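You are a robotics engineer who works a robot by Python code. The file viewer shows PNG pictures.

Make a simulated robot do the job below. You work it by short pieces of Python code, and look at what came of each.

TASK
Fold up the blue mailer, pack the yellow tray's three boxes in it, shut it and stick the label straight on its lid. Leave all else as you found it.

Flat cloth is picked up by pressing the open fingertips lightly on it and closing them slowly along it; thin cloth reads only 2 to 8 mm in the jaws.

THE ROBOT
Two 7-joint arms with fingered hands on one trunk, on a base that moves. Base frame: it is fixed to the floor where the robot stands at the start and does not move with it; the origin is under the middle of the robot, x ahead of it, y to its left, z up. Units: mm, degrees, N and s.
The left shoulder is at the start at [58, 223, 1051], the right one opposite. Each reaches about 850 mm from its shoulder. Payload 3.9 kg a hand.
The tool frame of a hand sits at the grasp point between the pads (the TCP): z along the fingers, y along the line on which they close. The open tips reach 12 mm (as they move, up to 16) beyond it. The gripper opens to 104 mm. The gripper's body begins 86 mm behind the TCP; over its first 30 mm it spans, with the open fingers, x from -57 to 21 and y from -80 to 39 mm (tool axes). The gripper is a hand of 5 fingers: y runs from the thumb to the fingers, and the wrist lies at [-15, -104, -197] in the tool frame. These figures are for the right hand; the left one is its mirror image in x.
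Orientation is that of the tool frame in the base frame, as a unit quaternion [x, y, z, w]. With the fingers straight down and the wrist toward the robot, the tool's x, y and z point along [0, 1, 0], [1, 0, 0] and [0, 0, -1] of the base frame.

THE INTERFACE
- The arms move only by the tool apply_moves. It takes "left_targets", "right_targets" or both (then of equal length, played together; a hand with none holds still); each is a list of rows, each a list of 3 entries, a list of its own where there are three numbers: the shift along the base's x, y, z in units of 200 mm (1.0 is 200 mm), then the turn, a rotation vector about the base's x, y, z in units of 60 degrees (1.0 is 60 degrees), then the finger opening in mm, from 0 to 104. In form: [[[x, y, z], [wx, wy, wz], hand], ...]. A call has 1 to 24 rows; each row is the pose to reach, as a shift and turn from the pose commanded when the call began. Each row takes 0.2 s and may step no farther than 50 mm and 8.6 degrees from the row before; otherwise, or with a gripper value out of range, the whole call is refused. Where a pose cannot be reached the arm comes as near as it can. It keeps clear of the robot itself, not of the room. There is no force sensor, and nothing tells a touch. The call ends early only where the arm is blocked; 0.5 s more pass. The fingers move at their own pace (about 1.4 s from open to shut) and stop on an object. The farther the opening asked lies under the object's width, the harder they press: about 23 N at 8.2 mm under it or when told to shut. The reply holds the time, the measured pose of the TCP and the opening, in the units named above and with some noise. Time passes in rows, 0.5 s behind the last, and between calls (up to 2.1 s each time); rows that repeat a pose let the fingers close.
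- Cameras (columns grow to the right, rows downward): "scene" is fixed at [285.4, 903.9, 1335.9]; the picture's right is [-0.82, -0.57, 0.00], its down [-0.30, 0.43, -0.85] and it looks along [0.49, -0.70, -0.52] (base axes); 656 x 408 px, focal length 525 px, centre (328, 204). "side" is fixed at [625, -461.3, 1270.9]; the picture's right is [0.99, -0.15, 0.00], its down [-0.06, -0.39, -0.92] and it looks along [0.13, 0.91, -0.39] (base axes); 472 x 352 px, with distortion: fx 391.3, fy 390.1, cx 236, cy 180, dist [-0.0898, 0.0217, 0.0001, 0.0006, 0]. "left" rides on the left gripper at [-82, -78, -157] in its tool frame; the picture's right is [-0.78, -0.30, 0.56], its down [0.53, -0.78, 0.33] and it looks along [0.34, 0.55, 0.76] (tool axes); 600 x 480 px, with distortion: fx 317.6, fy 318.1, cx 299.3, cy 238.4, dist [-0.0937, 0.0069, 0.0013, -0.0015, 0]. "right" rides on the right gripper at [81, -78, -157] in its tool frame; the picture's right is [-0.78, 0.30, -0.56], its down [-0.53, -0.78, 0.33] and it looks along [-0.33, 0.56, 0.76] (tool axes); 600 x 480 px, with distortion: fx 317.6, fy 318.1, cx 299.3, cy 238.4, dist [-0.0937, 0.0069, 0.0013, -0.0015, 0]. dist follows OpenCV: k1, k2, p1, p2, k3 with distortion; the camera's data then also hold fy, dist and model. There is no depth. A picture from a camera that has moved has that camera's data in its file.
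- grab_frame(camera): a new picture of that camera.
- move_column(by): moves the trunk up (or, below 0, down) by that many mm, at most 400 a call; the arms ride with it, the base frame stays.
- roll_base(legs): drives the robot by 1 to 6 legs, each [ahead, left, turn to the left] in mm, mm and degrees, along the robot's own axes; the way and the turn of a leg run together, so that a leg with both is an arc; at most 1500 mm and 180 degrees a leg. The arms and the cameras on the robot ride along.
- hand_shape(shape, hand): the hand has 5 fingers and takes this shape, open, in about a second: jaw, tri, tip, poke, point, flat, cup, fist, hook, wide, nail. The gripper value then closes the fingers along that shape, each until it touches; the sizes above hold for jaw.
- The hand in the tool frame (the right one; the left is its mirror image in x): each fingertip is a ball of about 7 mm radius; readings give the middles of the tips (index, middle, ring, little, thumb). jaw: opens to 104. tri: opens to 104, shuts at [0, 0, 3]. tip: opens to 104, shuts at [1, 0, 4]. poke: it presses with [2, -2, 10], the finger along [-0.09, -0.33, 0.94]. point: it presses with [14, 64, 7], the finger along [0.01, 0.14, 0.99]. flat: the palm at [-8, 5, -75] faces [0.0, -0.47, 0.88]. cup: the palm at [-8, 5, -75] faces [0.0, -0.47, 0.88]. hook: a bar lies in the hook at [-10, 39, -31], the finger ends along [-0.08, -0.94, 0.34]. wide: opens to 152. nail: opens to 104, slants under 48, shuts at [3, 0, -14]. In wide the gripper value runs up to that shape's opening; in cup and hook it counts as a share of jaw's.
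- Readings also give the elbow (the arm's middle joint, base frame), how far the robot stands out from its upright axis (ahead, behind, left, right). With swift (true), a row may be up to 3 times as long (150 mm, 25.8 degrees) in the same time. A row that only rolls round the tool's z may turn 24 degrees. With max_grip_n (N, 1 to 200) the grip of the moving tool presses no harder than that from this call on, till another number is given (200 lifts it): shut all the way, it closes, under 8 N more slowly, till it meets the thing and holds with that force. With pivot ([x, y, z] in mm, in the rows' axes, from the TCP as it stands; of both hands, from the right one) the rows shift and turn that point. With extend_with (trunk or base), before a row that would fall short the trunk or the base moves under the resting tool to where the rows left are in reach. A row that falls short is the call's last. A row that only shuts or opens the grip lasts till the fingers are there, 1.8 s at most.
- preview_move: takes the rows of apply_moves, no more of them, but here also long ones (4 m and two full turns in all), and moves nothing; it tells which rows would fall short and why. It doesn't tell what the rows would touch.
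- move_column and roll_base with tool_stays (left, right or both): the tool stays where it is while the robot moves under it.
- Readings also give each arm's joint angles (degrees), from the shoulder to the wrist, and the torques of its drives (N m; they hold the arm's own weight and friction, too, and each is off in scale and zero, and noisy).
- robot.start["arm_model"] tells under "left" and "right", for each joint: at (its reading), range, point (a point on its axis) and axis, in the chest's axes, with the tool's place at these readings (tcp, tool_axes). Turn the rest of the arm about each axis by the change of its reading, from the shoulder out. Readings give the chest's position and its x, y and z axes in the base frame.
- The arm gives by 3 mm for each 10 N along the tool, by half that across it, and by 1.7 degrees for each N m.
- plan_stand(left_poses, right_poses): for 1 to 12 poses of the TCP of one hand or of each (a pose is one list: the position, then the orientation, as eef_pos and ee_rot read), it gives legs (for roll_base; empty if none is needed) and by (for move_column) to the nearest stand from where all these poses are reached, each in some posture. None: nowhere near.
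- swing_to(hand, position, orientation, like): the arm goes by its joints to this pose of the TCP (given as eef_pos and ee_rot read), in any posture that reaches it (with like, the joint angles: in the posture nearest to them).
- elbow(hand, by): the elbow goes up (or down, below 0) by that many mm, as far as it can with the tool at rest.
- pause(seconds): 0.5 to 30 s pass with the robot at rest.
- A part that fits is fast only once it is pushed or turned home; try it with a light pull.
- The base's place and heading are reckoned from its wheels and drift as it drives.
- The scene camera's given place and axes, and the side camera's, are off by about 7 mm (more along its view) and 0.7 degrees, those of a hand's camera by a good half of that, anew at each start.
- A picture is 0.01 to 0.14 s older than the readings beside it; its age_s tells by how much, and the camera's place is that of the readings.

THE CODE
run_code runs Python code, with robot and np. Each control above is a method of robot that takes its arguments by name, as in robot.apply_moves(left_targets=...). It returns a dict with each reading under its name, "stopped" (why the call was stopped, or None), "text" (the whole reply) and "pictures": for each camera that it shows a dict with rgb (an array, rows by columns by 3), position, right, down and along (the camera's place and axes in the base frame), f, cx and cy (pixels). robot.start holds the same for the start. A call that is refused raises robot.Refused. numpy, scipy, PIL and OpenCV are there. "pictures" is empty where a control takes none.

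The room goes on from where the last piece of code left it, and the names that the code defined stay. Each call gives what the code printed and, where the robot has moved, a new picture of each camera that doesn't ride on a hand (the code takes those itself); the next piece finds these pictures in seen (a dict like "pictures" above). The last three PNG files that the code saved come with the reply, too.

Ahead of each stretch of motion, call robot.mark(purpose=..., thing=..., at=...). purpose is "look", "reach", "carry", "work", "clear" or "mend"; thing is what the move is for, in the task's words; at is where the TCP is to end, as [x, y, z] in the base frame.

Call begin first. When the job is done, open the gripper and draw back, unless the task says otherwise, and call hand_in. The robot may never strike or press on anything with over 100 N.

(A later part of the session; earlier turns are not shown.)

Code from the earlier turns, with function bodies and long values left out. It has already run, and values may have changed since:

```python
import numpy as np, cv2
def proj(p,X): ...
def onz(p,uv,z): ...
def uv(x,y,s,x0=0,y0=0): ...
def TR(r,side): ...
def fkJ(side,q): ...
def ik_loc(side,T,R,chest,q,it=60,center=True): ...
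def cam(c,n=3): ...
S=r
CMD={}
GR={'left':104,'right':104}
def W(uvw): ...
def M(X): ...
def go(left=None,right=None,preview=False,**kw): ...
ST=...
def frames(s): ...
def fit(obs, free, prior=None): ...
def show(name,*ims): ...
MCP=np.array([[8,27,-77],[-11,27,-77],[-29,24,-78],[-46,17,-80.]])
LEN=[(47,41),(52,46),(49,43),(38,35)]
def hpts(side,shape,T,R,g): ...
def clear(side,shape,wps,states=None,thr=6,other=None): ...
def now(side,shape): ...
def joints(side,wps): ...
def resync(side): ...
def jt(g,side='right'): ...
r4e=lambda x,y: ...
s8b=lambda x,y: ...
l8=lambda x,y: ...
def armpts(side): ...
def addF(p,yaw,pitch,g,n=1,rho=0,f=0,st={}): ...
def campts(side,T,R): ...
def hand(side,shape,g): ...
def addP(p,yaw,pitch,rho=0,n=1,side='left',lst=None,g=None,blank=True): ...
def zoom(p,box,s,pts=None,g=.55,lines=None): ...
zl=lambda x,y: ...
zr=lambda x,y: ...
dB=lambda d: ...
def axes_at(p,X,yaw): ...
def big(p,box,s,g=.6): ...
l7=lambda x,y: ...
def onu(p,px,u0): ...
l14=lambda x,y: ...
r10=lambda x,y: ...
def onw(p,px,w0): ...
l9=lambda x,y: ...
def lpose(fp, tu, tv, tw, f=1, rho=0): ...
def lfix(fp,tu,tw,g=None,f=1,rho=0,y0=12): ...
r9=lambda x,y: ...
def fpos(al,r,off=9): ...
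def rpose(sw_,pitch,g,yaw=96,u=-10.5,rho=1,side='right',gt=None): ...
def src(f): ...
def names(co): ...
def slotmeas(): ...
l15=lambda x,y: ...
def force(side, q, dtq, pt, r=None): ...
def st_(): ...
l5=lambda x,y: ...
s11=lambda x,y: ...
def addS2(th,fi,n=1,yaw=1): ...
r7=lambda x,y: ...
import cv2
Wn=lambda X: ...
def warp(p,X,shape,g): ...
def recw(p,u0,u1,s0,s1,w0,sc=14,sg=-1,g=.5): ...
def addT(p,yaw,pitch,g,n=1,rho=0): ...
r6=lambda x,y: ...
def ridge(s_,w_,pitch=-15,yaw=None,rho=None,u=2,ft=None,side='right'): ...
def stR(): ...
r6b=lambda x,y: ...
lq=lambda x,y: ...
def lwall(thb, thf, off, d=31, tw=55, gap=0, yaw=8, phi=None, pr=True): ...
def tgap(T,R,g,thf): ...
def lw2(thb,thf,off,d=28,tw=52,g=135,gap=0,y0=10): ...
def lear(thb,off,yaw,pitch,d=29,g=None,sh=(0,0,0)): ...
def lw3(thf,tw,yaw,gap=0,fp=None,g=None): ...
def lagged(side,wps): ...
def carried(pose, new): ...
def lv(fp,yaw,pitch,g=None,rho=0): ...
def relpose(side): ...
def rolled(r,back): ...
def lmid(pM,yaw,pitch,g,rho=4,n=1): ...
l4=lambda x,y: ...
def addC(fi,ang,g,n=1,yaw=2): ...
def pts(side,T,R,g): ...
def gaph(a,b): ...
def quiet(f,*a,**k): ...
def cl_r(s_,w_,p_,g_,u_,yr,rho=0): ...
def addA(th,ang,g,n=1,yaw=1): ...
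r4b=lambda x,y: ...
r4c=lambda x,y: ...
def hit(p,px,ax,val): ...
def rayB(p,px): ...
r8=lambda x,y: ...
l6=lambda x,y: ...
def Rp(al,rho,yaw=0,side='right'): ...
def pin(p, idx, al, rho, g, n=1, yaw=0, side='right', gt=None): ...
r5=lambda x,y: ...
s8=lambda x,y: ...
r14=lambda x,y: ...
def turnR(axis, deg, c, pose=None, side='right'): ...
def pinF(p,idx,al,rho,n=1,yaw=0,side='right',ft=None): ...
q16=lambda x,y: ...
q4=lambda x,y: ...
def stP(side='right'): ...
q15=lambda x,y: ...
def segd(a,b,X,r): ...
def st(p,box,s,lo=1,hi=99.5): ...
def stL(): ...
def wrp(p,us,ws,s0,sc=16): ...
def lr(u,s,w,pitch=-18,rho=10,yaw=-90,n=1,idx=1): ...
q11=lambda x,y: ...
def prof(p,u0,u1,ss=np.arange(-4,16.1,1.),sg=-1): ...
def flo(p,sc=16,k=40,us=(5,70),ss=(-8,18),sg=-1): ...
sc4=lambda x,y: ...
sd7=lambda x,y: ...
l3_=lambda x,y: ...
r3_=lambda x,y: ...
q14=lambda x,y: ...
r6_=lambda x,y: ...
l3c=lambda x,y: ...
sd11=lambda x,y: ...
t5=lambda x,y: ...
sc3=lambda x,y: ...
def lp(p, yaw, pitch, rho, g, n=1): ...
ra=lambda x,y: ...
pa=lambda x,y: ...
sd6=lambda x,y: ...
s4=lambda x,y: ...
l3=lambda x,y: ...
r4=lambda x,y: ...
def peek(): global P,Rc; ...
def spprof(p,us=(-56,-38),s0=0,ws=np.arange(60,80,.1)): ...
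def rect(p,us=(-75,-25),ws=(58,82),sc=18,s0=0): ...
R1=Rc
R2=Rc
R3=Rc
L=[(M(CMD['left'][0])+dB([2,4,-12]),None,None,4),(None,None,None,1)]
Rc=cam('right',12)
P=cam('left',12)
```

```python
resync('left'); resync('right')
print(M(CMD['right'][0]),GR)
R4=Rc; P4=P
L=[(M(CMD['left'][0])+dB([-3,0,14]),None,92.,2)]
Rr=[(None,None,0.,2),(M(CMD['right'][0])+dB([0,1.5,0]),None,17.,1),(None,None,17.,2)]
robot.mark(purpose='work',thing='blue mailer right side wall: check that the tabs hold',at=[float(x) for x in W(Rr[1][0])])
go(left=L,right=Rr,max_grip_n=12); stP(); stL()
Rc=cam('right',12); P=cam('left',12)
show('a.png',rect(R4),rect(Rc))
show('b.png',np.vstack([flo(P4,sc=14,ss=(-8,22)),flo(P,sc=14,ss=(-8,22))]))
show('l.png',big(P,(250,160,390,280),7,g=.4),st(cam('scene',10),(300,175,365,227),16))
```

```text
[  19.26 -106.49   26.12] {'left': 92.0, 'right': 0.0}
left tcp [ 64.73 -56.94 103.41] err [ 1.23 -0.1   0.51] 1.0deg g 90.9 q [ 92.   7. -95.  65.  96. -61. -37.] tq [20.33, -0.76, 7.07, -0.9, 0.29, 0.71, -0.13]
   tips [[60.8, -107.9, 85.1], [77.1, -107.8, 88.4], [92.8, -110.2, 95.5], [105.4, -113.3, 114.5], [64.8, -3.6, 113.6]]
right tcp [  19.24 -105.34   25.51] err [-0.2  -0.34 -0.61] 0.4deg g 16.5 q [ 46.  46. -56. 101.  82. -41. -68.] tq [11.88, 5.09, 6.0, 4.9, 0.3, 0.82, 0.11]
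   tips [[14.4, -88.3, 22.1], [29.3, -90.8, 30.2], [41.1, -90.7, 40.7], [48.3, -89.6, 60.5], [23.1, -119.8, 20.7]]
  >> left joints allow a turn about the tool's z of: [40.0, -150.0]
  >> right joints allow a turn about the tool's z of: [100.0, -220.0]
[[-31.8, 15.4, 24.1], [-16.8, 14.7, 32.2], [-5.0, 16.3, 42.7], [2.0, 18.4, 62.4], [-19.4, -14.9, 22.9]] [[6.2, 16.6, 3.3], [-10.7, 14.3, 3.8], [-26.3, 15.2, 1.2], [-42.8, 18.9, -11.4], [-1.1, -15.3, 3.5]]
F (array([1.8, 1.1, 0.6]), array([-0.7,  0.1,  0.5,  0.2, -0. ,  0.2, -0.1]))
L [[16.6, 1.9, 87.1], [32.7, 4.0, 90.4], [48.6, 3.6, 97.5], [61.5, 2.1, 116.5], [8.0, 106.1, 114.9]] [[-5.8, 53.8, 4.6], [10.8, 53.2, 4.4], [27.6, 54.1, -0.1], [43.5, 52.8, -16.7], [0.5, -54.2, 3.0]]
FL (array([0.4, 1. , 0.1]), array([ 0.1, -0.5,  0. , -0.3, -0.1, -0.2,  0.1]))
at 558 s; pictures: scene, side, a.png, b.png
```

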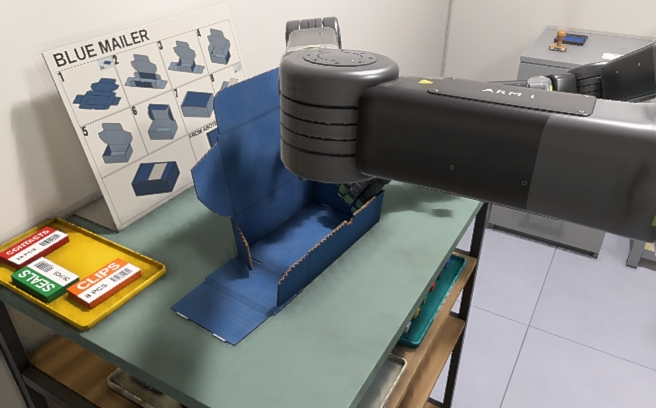

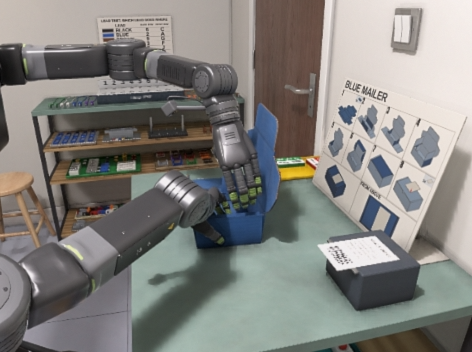

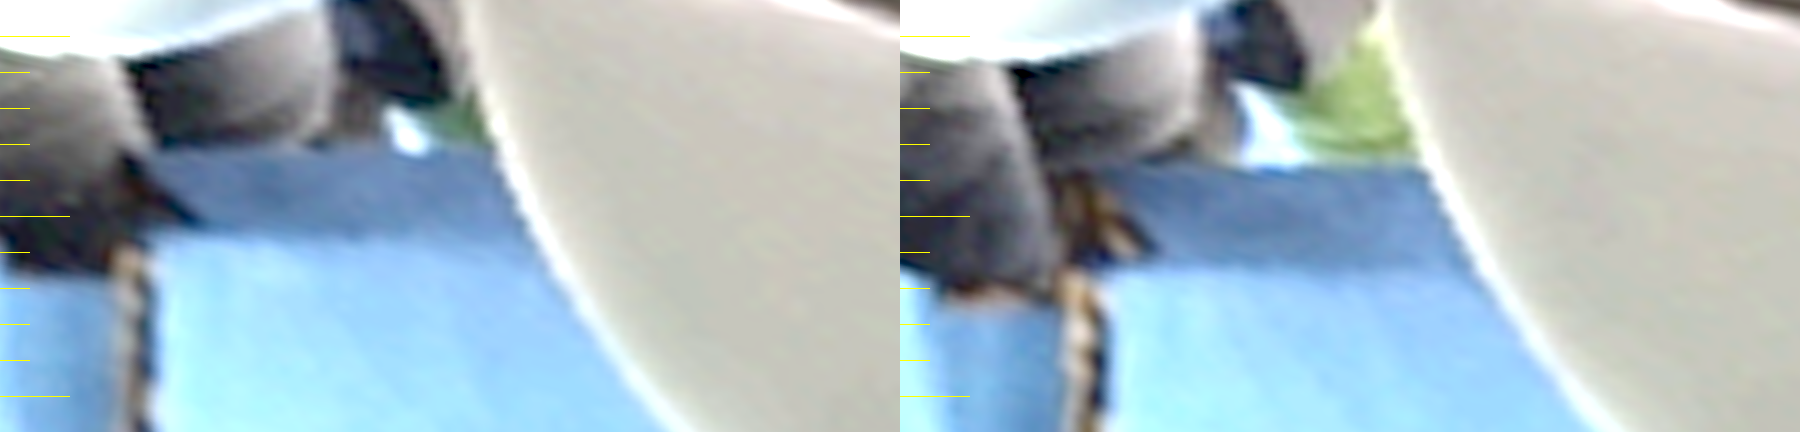

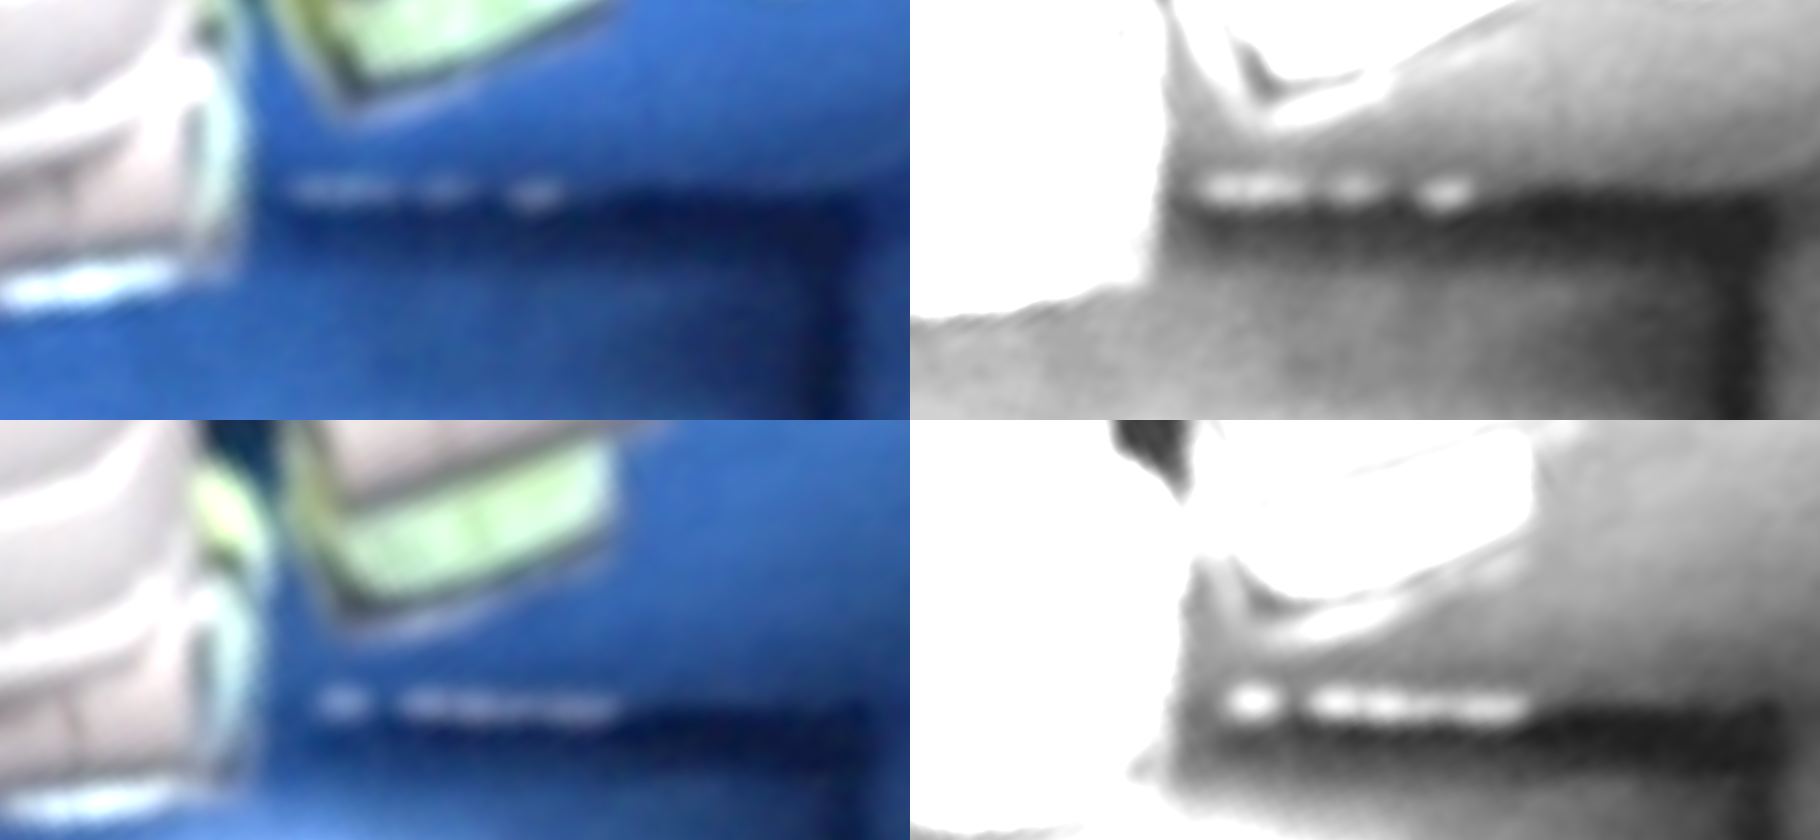

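```python
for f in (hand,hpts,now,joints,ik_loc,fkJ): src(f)
print(MCP,LEN)
for g_ in (0,20,50,92): print(g_,np.round(hand(jt(g_))[0] if False else 0))
Sd=cam('side',8); Sc=cam('scene',8)
show('a.png',big(Sd,(150,70,300,260),6,g=.6),big(Sc,(155,55,405,355),4,g=.7))
show('b.png',big(P,(90,110,600,480),3,g=.45))
show('l.png',big(Rc,(210,70,600,400),4,g=.4))
```

```text
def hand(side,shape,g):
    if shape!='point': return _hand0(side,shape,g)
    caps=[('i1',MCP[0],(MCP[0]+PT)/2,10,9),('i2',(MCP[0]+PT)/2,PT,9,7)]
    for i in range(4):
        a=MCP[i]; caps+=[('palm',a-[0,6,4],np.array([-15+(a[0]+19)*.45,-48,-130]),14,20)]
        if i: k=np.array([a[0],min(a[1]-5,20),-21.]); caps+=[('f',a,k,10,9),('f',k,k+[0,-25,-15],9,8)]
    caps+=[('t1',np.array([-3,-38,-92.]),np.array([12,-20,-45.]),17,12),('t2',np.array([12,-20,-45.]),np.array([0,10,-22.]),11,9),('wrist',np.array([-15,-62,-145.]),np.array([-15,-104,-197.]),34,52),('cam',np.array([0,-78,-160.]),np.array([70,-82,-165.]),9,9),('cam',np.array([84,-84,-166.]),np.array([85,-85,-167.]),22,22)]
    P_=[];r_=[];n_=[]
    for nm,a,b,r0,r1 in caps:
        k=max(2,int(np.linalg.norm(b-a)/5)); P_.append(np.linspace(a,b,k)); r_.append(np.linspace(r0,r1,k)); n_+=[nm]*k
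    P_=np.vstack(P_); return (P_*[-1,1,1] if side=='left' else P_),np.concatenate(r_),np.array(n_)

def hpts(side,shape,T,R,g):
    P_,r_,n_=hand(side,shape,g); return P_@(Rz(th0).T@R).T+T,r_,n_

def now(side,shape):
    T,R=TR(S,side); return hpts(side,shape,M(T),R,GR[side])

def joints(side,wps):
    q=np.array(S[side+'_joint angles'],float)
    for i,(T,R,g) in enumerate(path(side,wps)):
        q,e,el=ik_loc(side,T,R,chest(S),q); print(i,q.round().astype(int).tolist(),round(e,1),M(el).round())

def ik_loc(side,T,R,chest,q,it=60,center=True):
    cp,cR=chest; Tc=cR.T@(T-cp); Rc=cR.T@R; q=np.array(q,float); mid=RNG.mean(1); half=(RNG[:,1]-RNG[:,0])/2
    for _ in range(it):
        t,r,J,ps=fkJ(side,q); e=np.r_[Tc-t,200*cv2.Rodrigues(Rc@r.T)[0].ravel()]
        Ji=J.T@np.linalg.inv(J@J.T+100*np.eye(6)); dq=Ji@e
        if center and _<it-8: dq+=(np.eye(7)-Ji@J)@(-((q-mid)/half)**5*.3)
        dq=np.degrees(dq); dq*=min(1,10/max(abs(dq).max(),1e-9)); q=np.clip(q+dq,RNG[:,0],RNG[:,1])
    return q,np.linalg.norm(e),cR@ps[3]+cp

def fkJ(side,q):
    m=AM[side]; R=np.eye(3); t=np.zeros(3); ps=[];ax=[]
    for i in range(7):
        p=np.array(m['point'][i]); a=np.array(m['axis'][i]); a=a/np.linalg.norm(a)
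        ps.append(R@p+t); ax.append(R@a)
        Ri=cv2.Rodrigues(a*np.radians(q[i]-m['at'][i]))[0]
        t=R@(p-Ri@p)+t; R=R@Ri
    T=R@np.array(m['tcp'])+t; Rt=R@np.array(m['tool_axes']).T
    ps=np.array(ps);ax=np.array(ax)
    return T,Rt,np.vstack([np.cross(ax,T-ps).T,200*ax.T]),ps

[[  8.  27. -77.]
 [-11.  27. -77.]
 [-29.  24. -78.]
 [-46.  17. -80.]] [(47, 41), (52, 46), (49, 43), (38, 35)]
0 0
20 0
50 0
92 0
at 558 s; pictures: a.png, b.png, l.png
```

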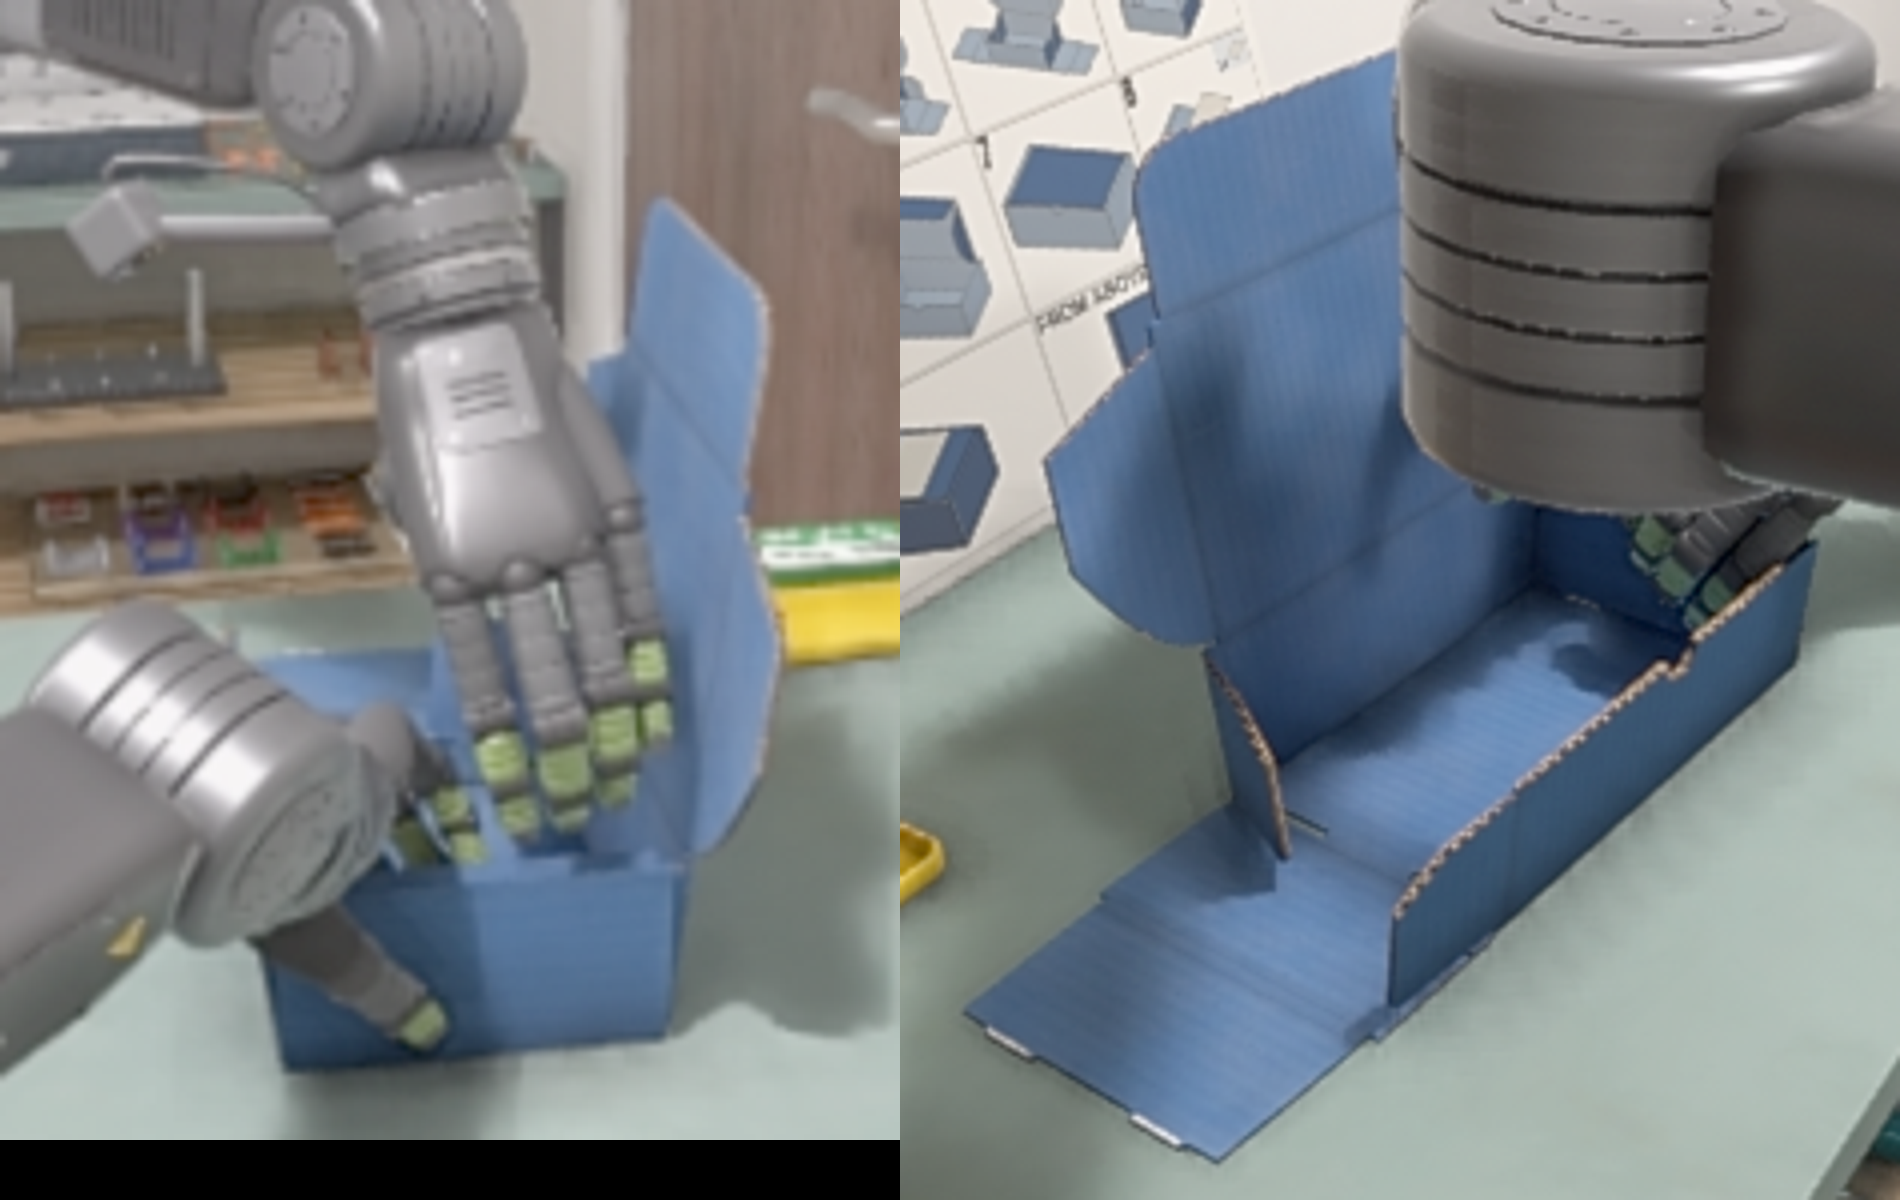

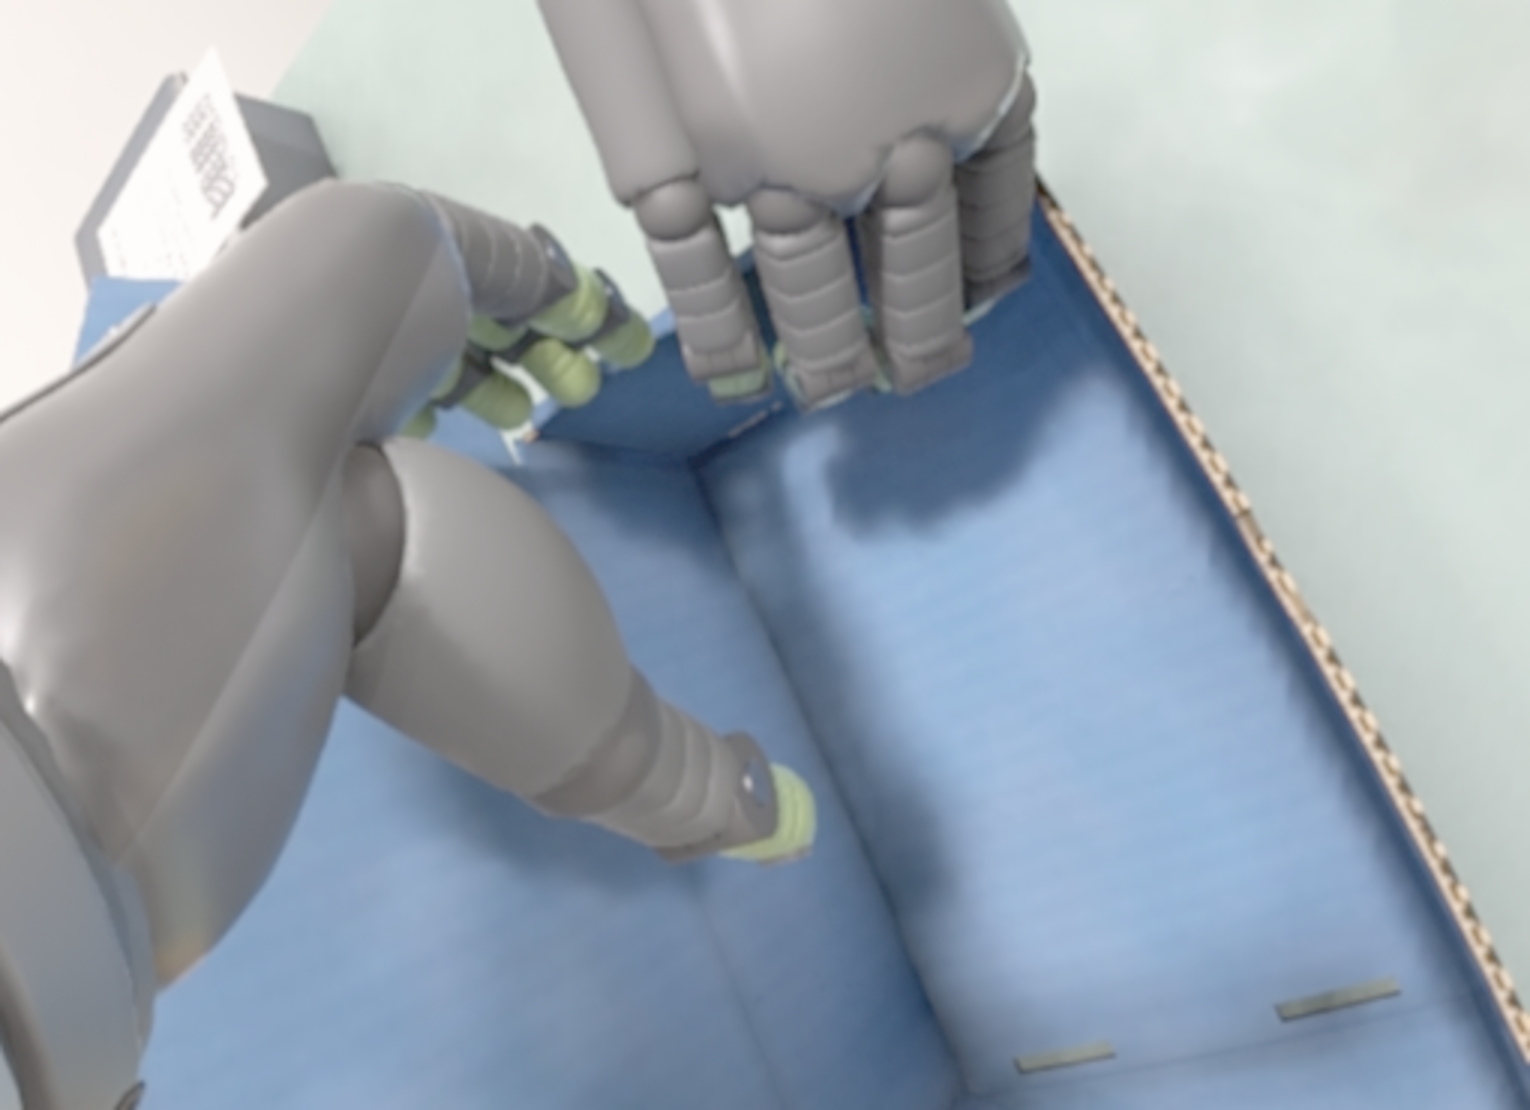

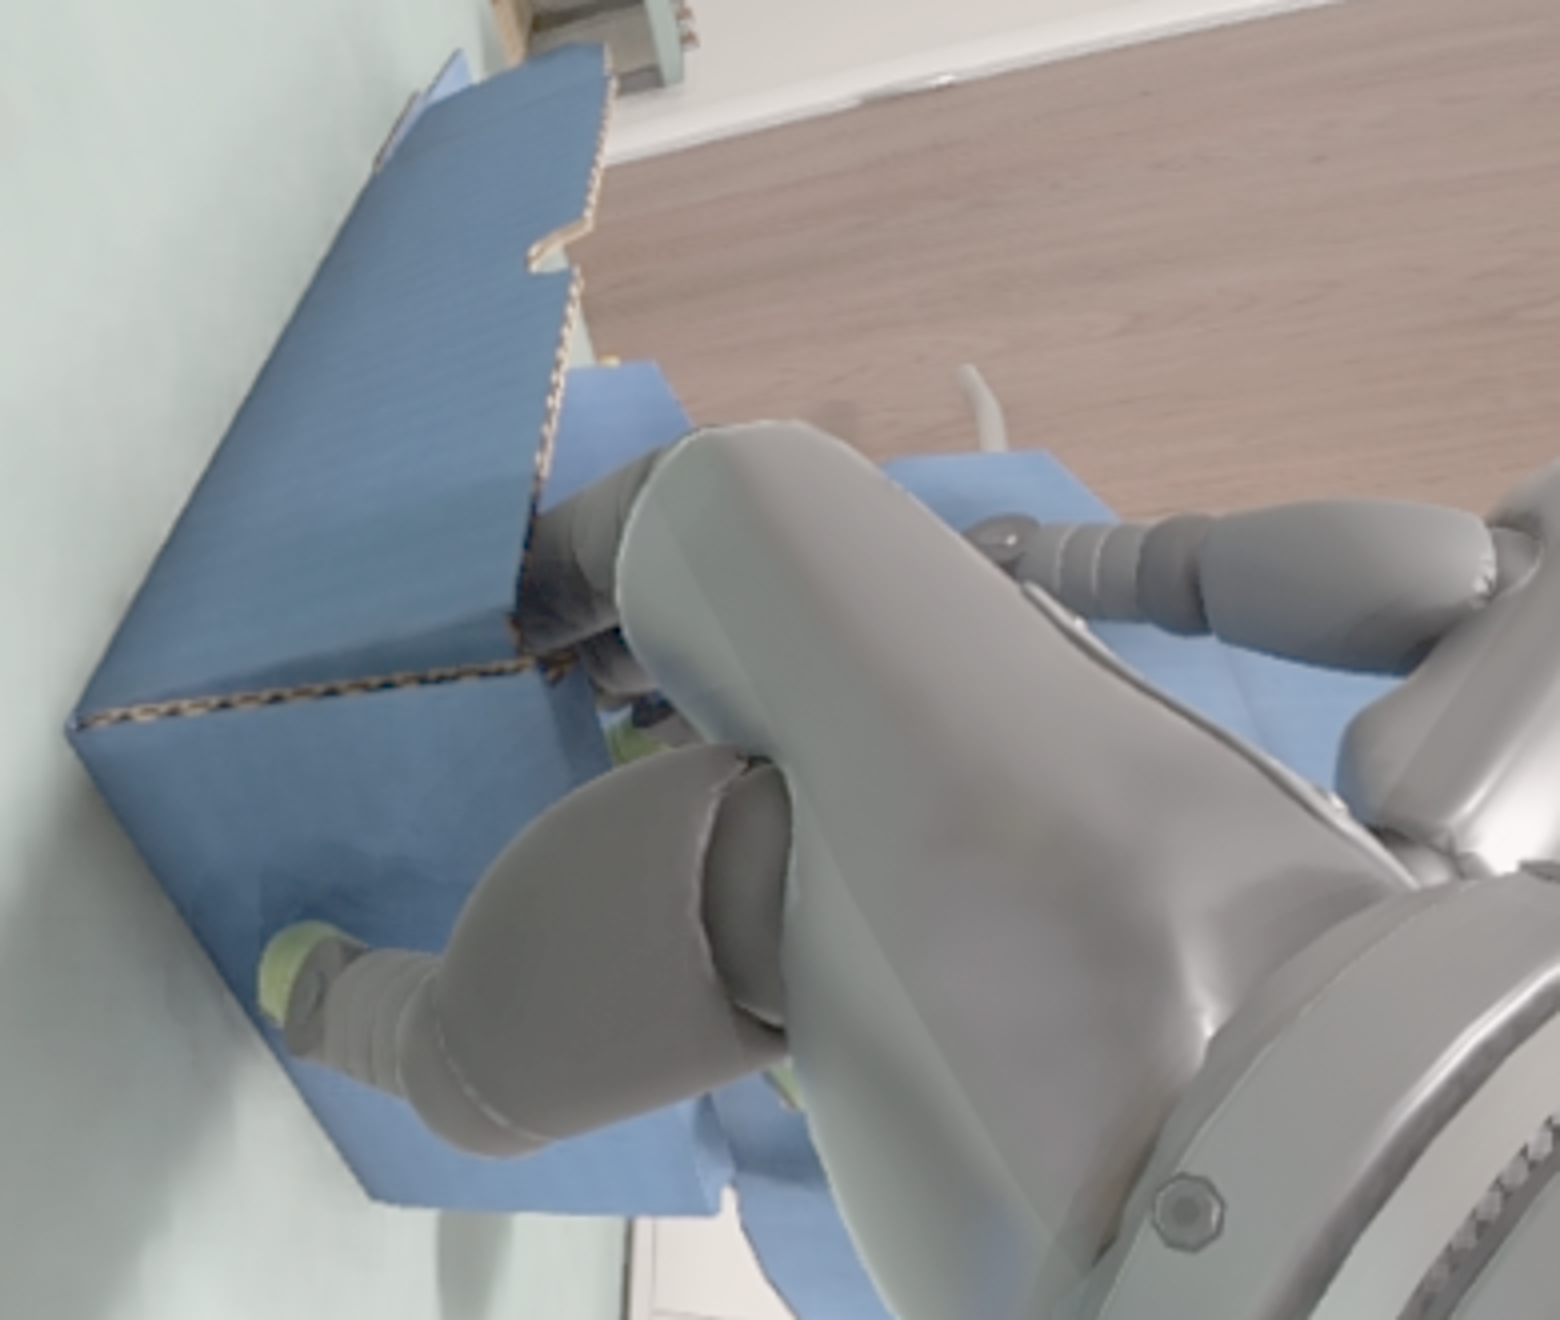

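```python
Sc=cam('scene',40); P=cam('left',12); Rc=cam('right',8); Sd=cam('side',8)
s4b=lambda x,y:np.array(uv(x-900,y,4,155,55)); r4f=lambda x,y:np.array(uv(x,y,4,210,70)); sd6b=lambda x,y:np.array(uv(x,y,6,150,70))
obs=[(Sc,s4b(962,1015),'inL',(60,248,-1)),(Sc,s4b(1218,1163),'inL',(-60,248,-1)),(Sc,s4b(1043,462),'dustL',(236,155.3)),(Sc,s4b(1398,912),'earLF',(-116.5,166.7)),(Sc,s4b(1394,1005),'earLF',(-72,166.7)),(Sc,s4b(1693,637),'front',(-134,-11,-1)),
(Sc,s4b(1288,859),'earLB',(71,166.7)),(Sc,s4b(1797,662),'outR',(-68,-107,-2)),
(P,l3(1276,1005),'base',(-21.2,98.8)),(P,l3(1402,993),'base',(-48.8,103.3)),(P,l3(1014,1060),'base',(48.8,98.8)),(P,l3(1116,1055),'base',(21.2,103.3)),
(Rc,r4f(65,732),'outR',(-68,-107,-2)),(Rc,r4f(373,1198),'outR',(68,-107,-2)),(Rc,r4f(578,268),'front',(-134,-11,-1)),(Sd,sd6b(287,1071),'outR',(-68,-107,-2)),(Sd,sd6b(665,1037),'outR',(68,-107,-2))]
fit(obs,['u','v','yaw','front','back','earLF','earLB']); yB=ST['yaw']
def plan(p,us,vs,sc,w=0):
    uu,vv=np.meshgrid(np.arange(*us,1/sc),np.arange(*vs,1/sc),indexing='ij'); X=np.c_[uu.ravel(),vv.ravel(),np.full(uu.size,w)]
    B=frames(ST)['base']; px=proj(p,Wn(X@B[:3,:3].T+B[:3,3])).reshape(*uu.shape,2).astype(np.float32)
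    return cv2.remap(p['rgb'].astype(np.float32),px[...,0],px[...,1],cv2.INTER_CUBIC)
a=plan(Sc,(-75,75),(90,265),10); y=a@[.3,.59,.11]; lo,hi=np.percentile(y[200:1300,200:1500],[1,99.5])
im=np.repeat((np.clip((y-lo)/(hi-lo)*.7+.15,0,1)*255).astype(np.uint8)[...,None],3,2)
for v_ in range(90,265,5): im[:25 if v_%10 else 50,(v_-90)*10]=[255,255,0]
show('a.png',im); show('b.png',np.clip(a*1.3,0,255).astype(np.uint8))
print(type(Sc['rgb'][0,0,0]))
```

```text
{'u': 53.1, 'v': -3.9, 'yaw': -5.1, 'front': 83.4, 'back': 83.7, 'earLF': 2.3, 'earLB': 64.6} res [[0.1, -2.5], [-0.9, -2.4], [-0.1, -1.0], [-0.4, 0.9], [-0.8, 1.0], [1.5, 1.3], [0.3, 0.8], [0.5, 0.3], [0.4, 0.1], [1.3, 0.6], [0.5, -0.6], [1.2, 0.8], [0.3, 0.4], [1.4, 3.6], [-0.9, 1.3], [-1.0, 0.2], [1.1, 0.4]]
<class 'numpy.uint8'>
at 558 s; pictures: a.png, b.png
```

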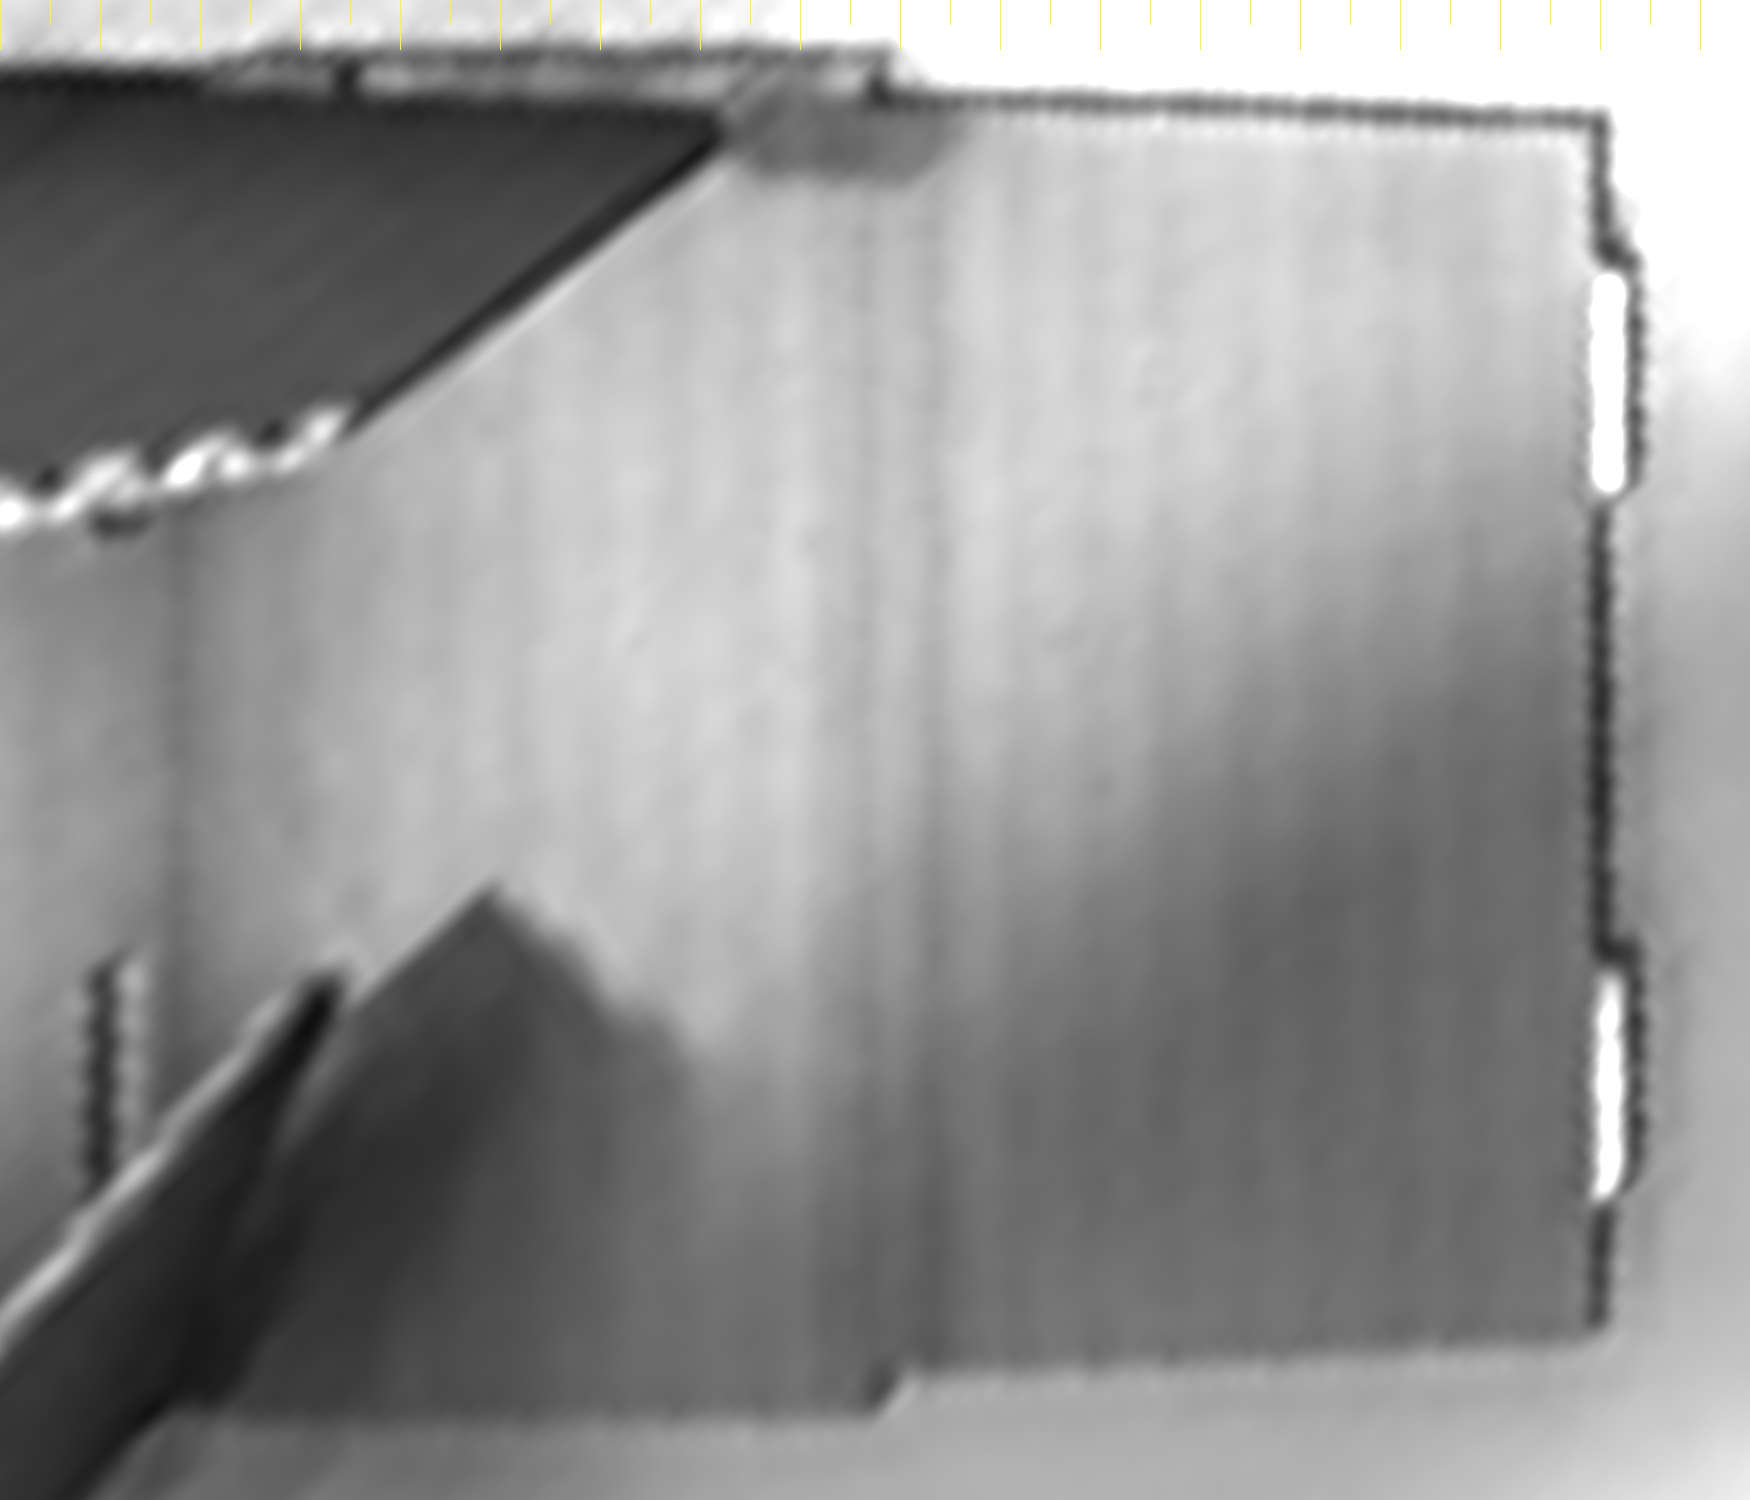

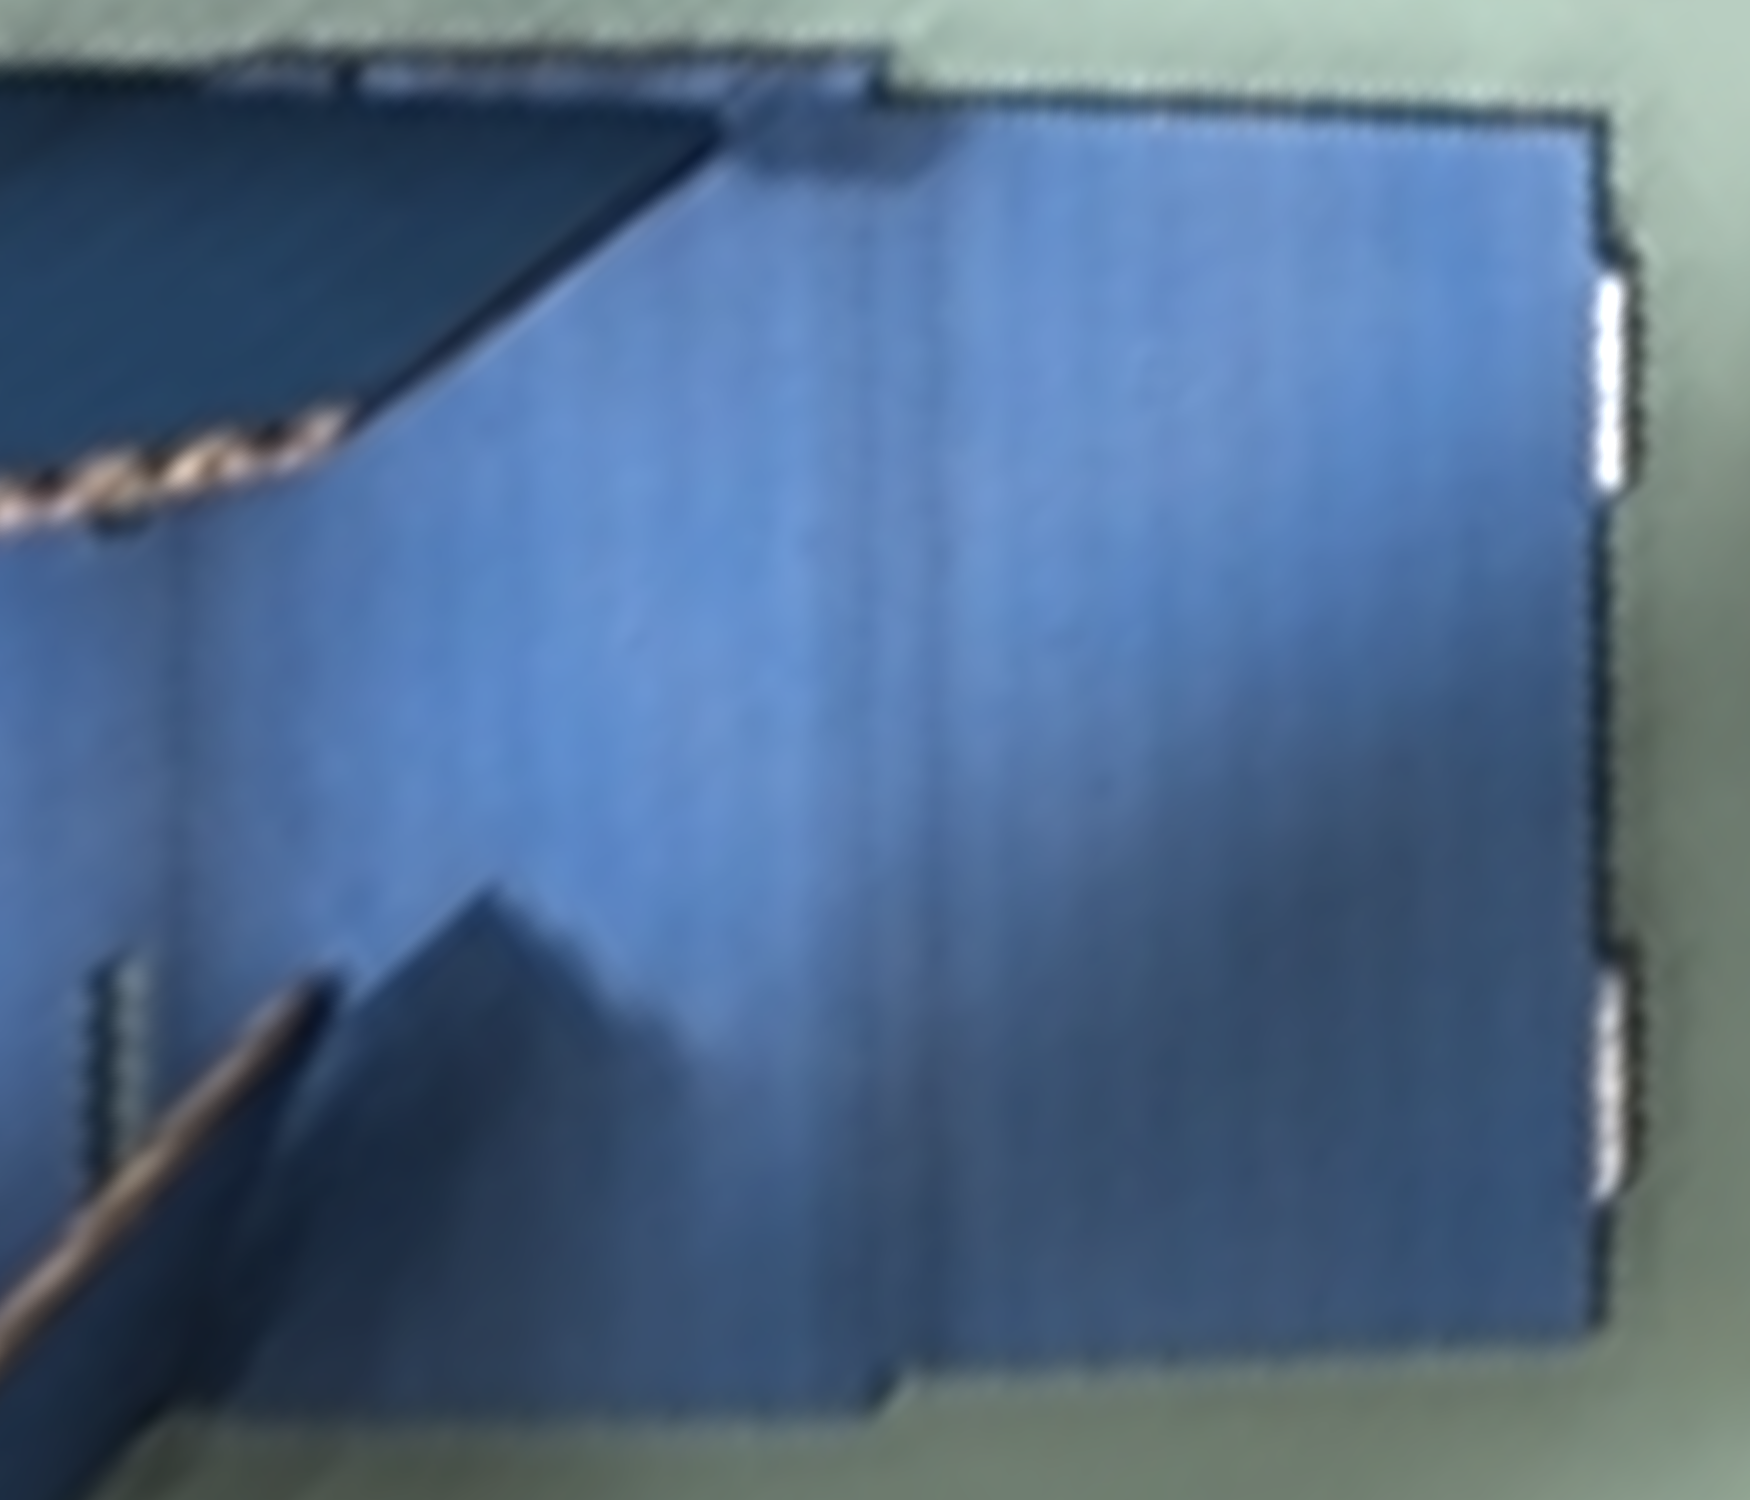

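```python
def toolhit(p,px,x,side='left'):
    T,R=TR(S,side); X0=onz(p,np.array(px,float),p['position'][2]-100); o=R.T@(p['position']-T); d=R.T@(X0-p['position']); return o+d*(x-o[0])/d[0]
P=cam('left',8)
show('a.png',big(P,(225,160,325,260),10,g=.6))
T,R=TR(S,'left'); print(proj(P,T+np.array(S['left_fingertips'])@R.T))
for px in (l3(607,283),l3(550,252)):
    for x in (-13,-15): print(toolhit(P,px,x).round(1))
```

```text
[[298.07 220.35]
 [280.15 233.82]
 [258.51 243.35]
 [226.81 249.34]
 [348.02 380.99]]
[-13.   54.3 -12.1]
[-15.   50.  -16.9]
[-13.   50.6 -33.5]
[-15.   46.3 -37.6]
at 558 s; pictures: a.png
```

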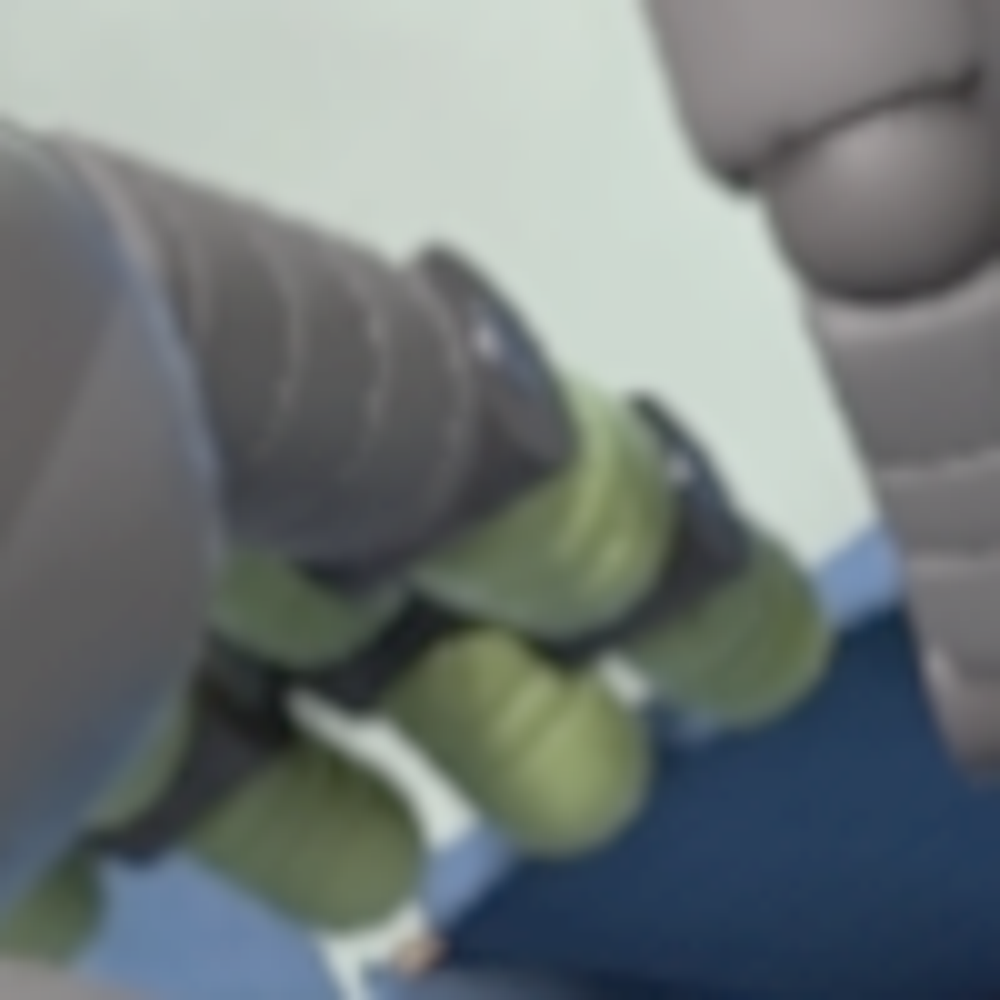

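```python
stP()
FL0=jt(146,'left'); print(FL0.round(1))
for rho_ in (2,5): lr(32,5,88,-41,rho_,-90)
L=[lr(31,4.5,90,-41,5,-90,n=5)[:2]+(146.,5)]
joints('left',L)
XR,rR=armpts('right'); cR_,crr=campts('right',M(TR(S,'right')[0]),TR(S,'right')[1]); XR=np.vstack([XR,cR_]); rR=np.r_[rR,crr]
clear('left','jaw',L,None,thr=12,other=(XR,rR))
go(left=L,preview=True)
```

```text
[[-31.0, 19.7, 24.0], [-16.0, 18.5, 32.1], [-4.3, 19.8, 42.6], [2.8, 21.6, 62.4], [-19.6, -11.0, 22.8]] [[6.2, 16.6, 3.3], [-10.7, 14.3, 3.8], [-26.3, 15.2, 1.2], [-42.8, 18.9, -11.4], [-1.1, -15.3, 3.5]]
F (array([1.8, 1.1, 0.6]), array([-0.7,  0.1,  0.5,  0.2, -0. ,  0.2, -0.1]))
[[ -6.5  78.  -10.8]
 [ 11.4  78.5  -9.5]
 [ 26.2  78.6 -12.5]
 [ 44.4  73.3 -32.4]
 [  0.9 -81.3 -11.2]]
[[14.1, 4.5, 88.7], [32.0, 5.0, 88.0], [46.7, 3.0, 90.7], [64.3, -6.0, 109.9], [17.8, 125.3, 192.8]]
[[14.1, 4.4, 87.8], [32.0, 5.0, 88.0], [46.6, 3.0, 91.5], [63.1, -5.9, 111.6], [12.3, 125.3, 191.9]]
[[13.1, 3.9, 89.8], [31.0, 4.5, 90.0], [45.6, 2.5, 93.5], [62.1, -6.4, 113.6], [11.3, 124.8, 193.9]]
0 [85, 4, -81, 62, 83, -74, -37] 0.0 [-136.  225.  311.]
1 [88, 0, -83, 57, 83, -78, -38] 0.0 [-135.  205.  324.]
2 [90, -3, -86, 52, 84, -82, -39] 0.0 [-136.  183.  335.]
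3 [91, -8, -88, 46, 84, -86, -41] 0.0 [-140.  158.  343.]
4 [92, -12, -89, 39, 83, -90, -43] 0.0 [-147.  132.  347.]
0 wp 0 {'outR': (10.4, 'i2'), 'spR': (6.7, 'i2'), 'inR': (8.0, 'i2')}
1 wp 0 {'outR': (10.3, 'i2'), 'spR': (6.7, 'i2'), 'inR': (8.0, 'i2')}
2 wp 0 {'outR': (10.9, 'i2'), 'spR': (7.2, 'i2'), 'inR': (8.6, 'i2')}
3 wp 0 {'outR': (11.4, 'i2'), 'spR': (7.7, 'i2'), 'inR': (9.0, 'i2')}
4 wp 0 {'outR': (11.8, 'i2'), 'spR': (8.1, 'i2'), 'inR': (9.4, 'i2')}
5 rows: every row is in reach
left fingertips at the last pose, as now bent (base frame): [[733.0, 251.0, 916.0], [749.0, 251.0, 917.0], [765.0, 247.0, 921.0], [780.0, 237.0, 936.0], [733.0, 330.0, 988.0]]
at 558 s; pictures: scene, side
```

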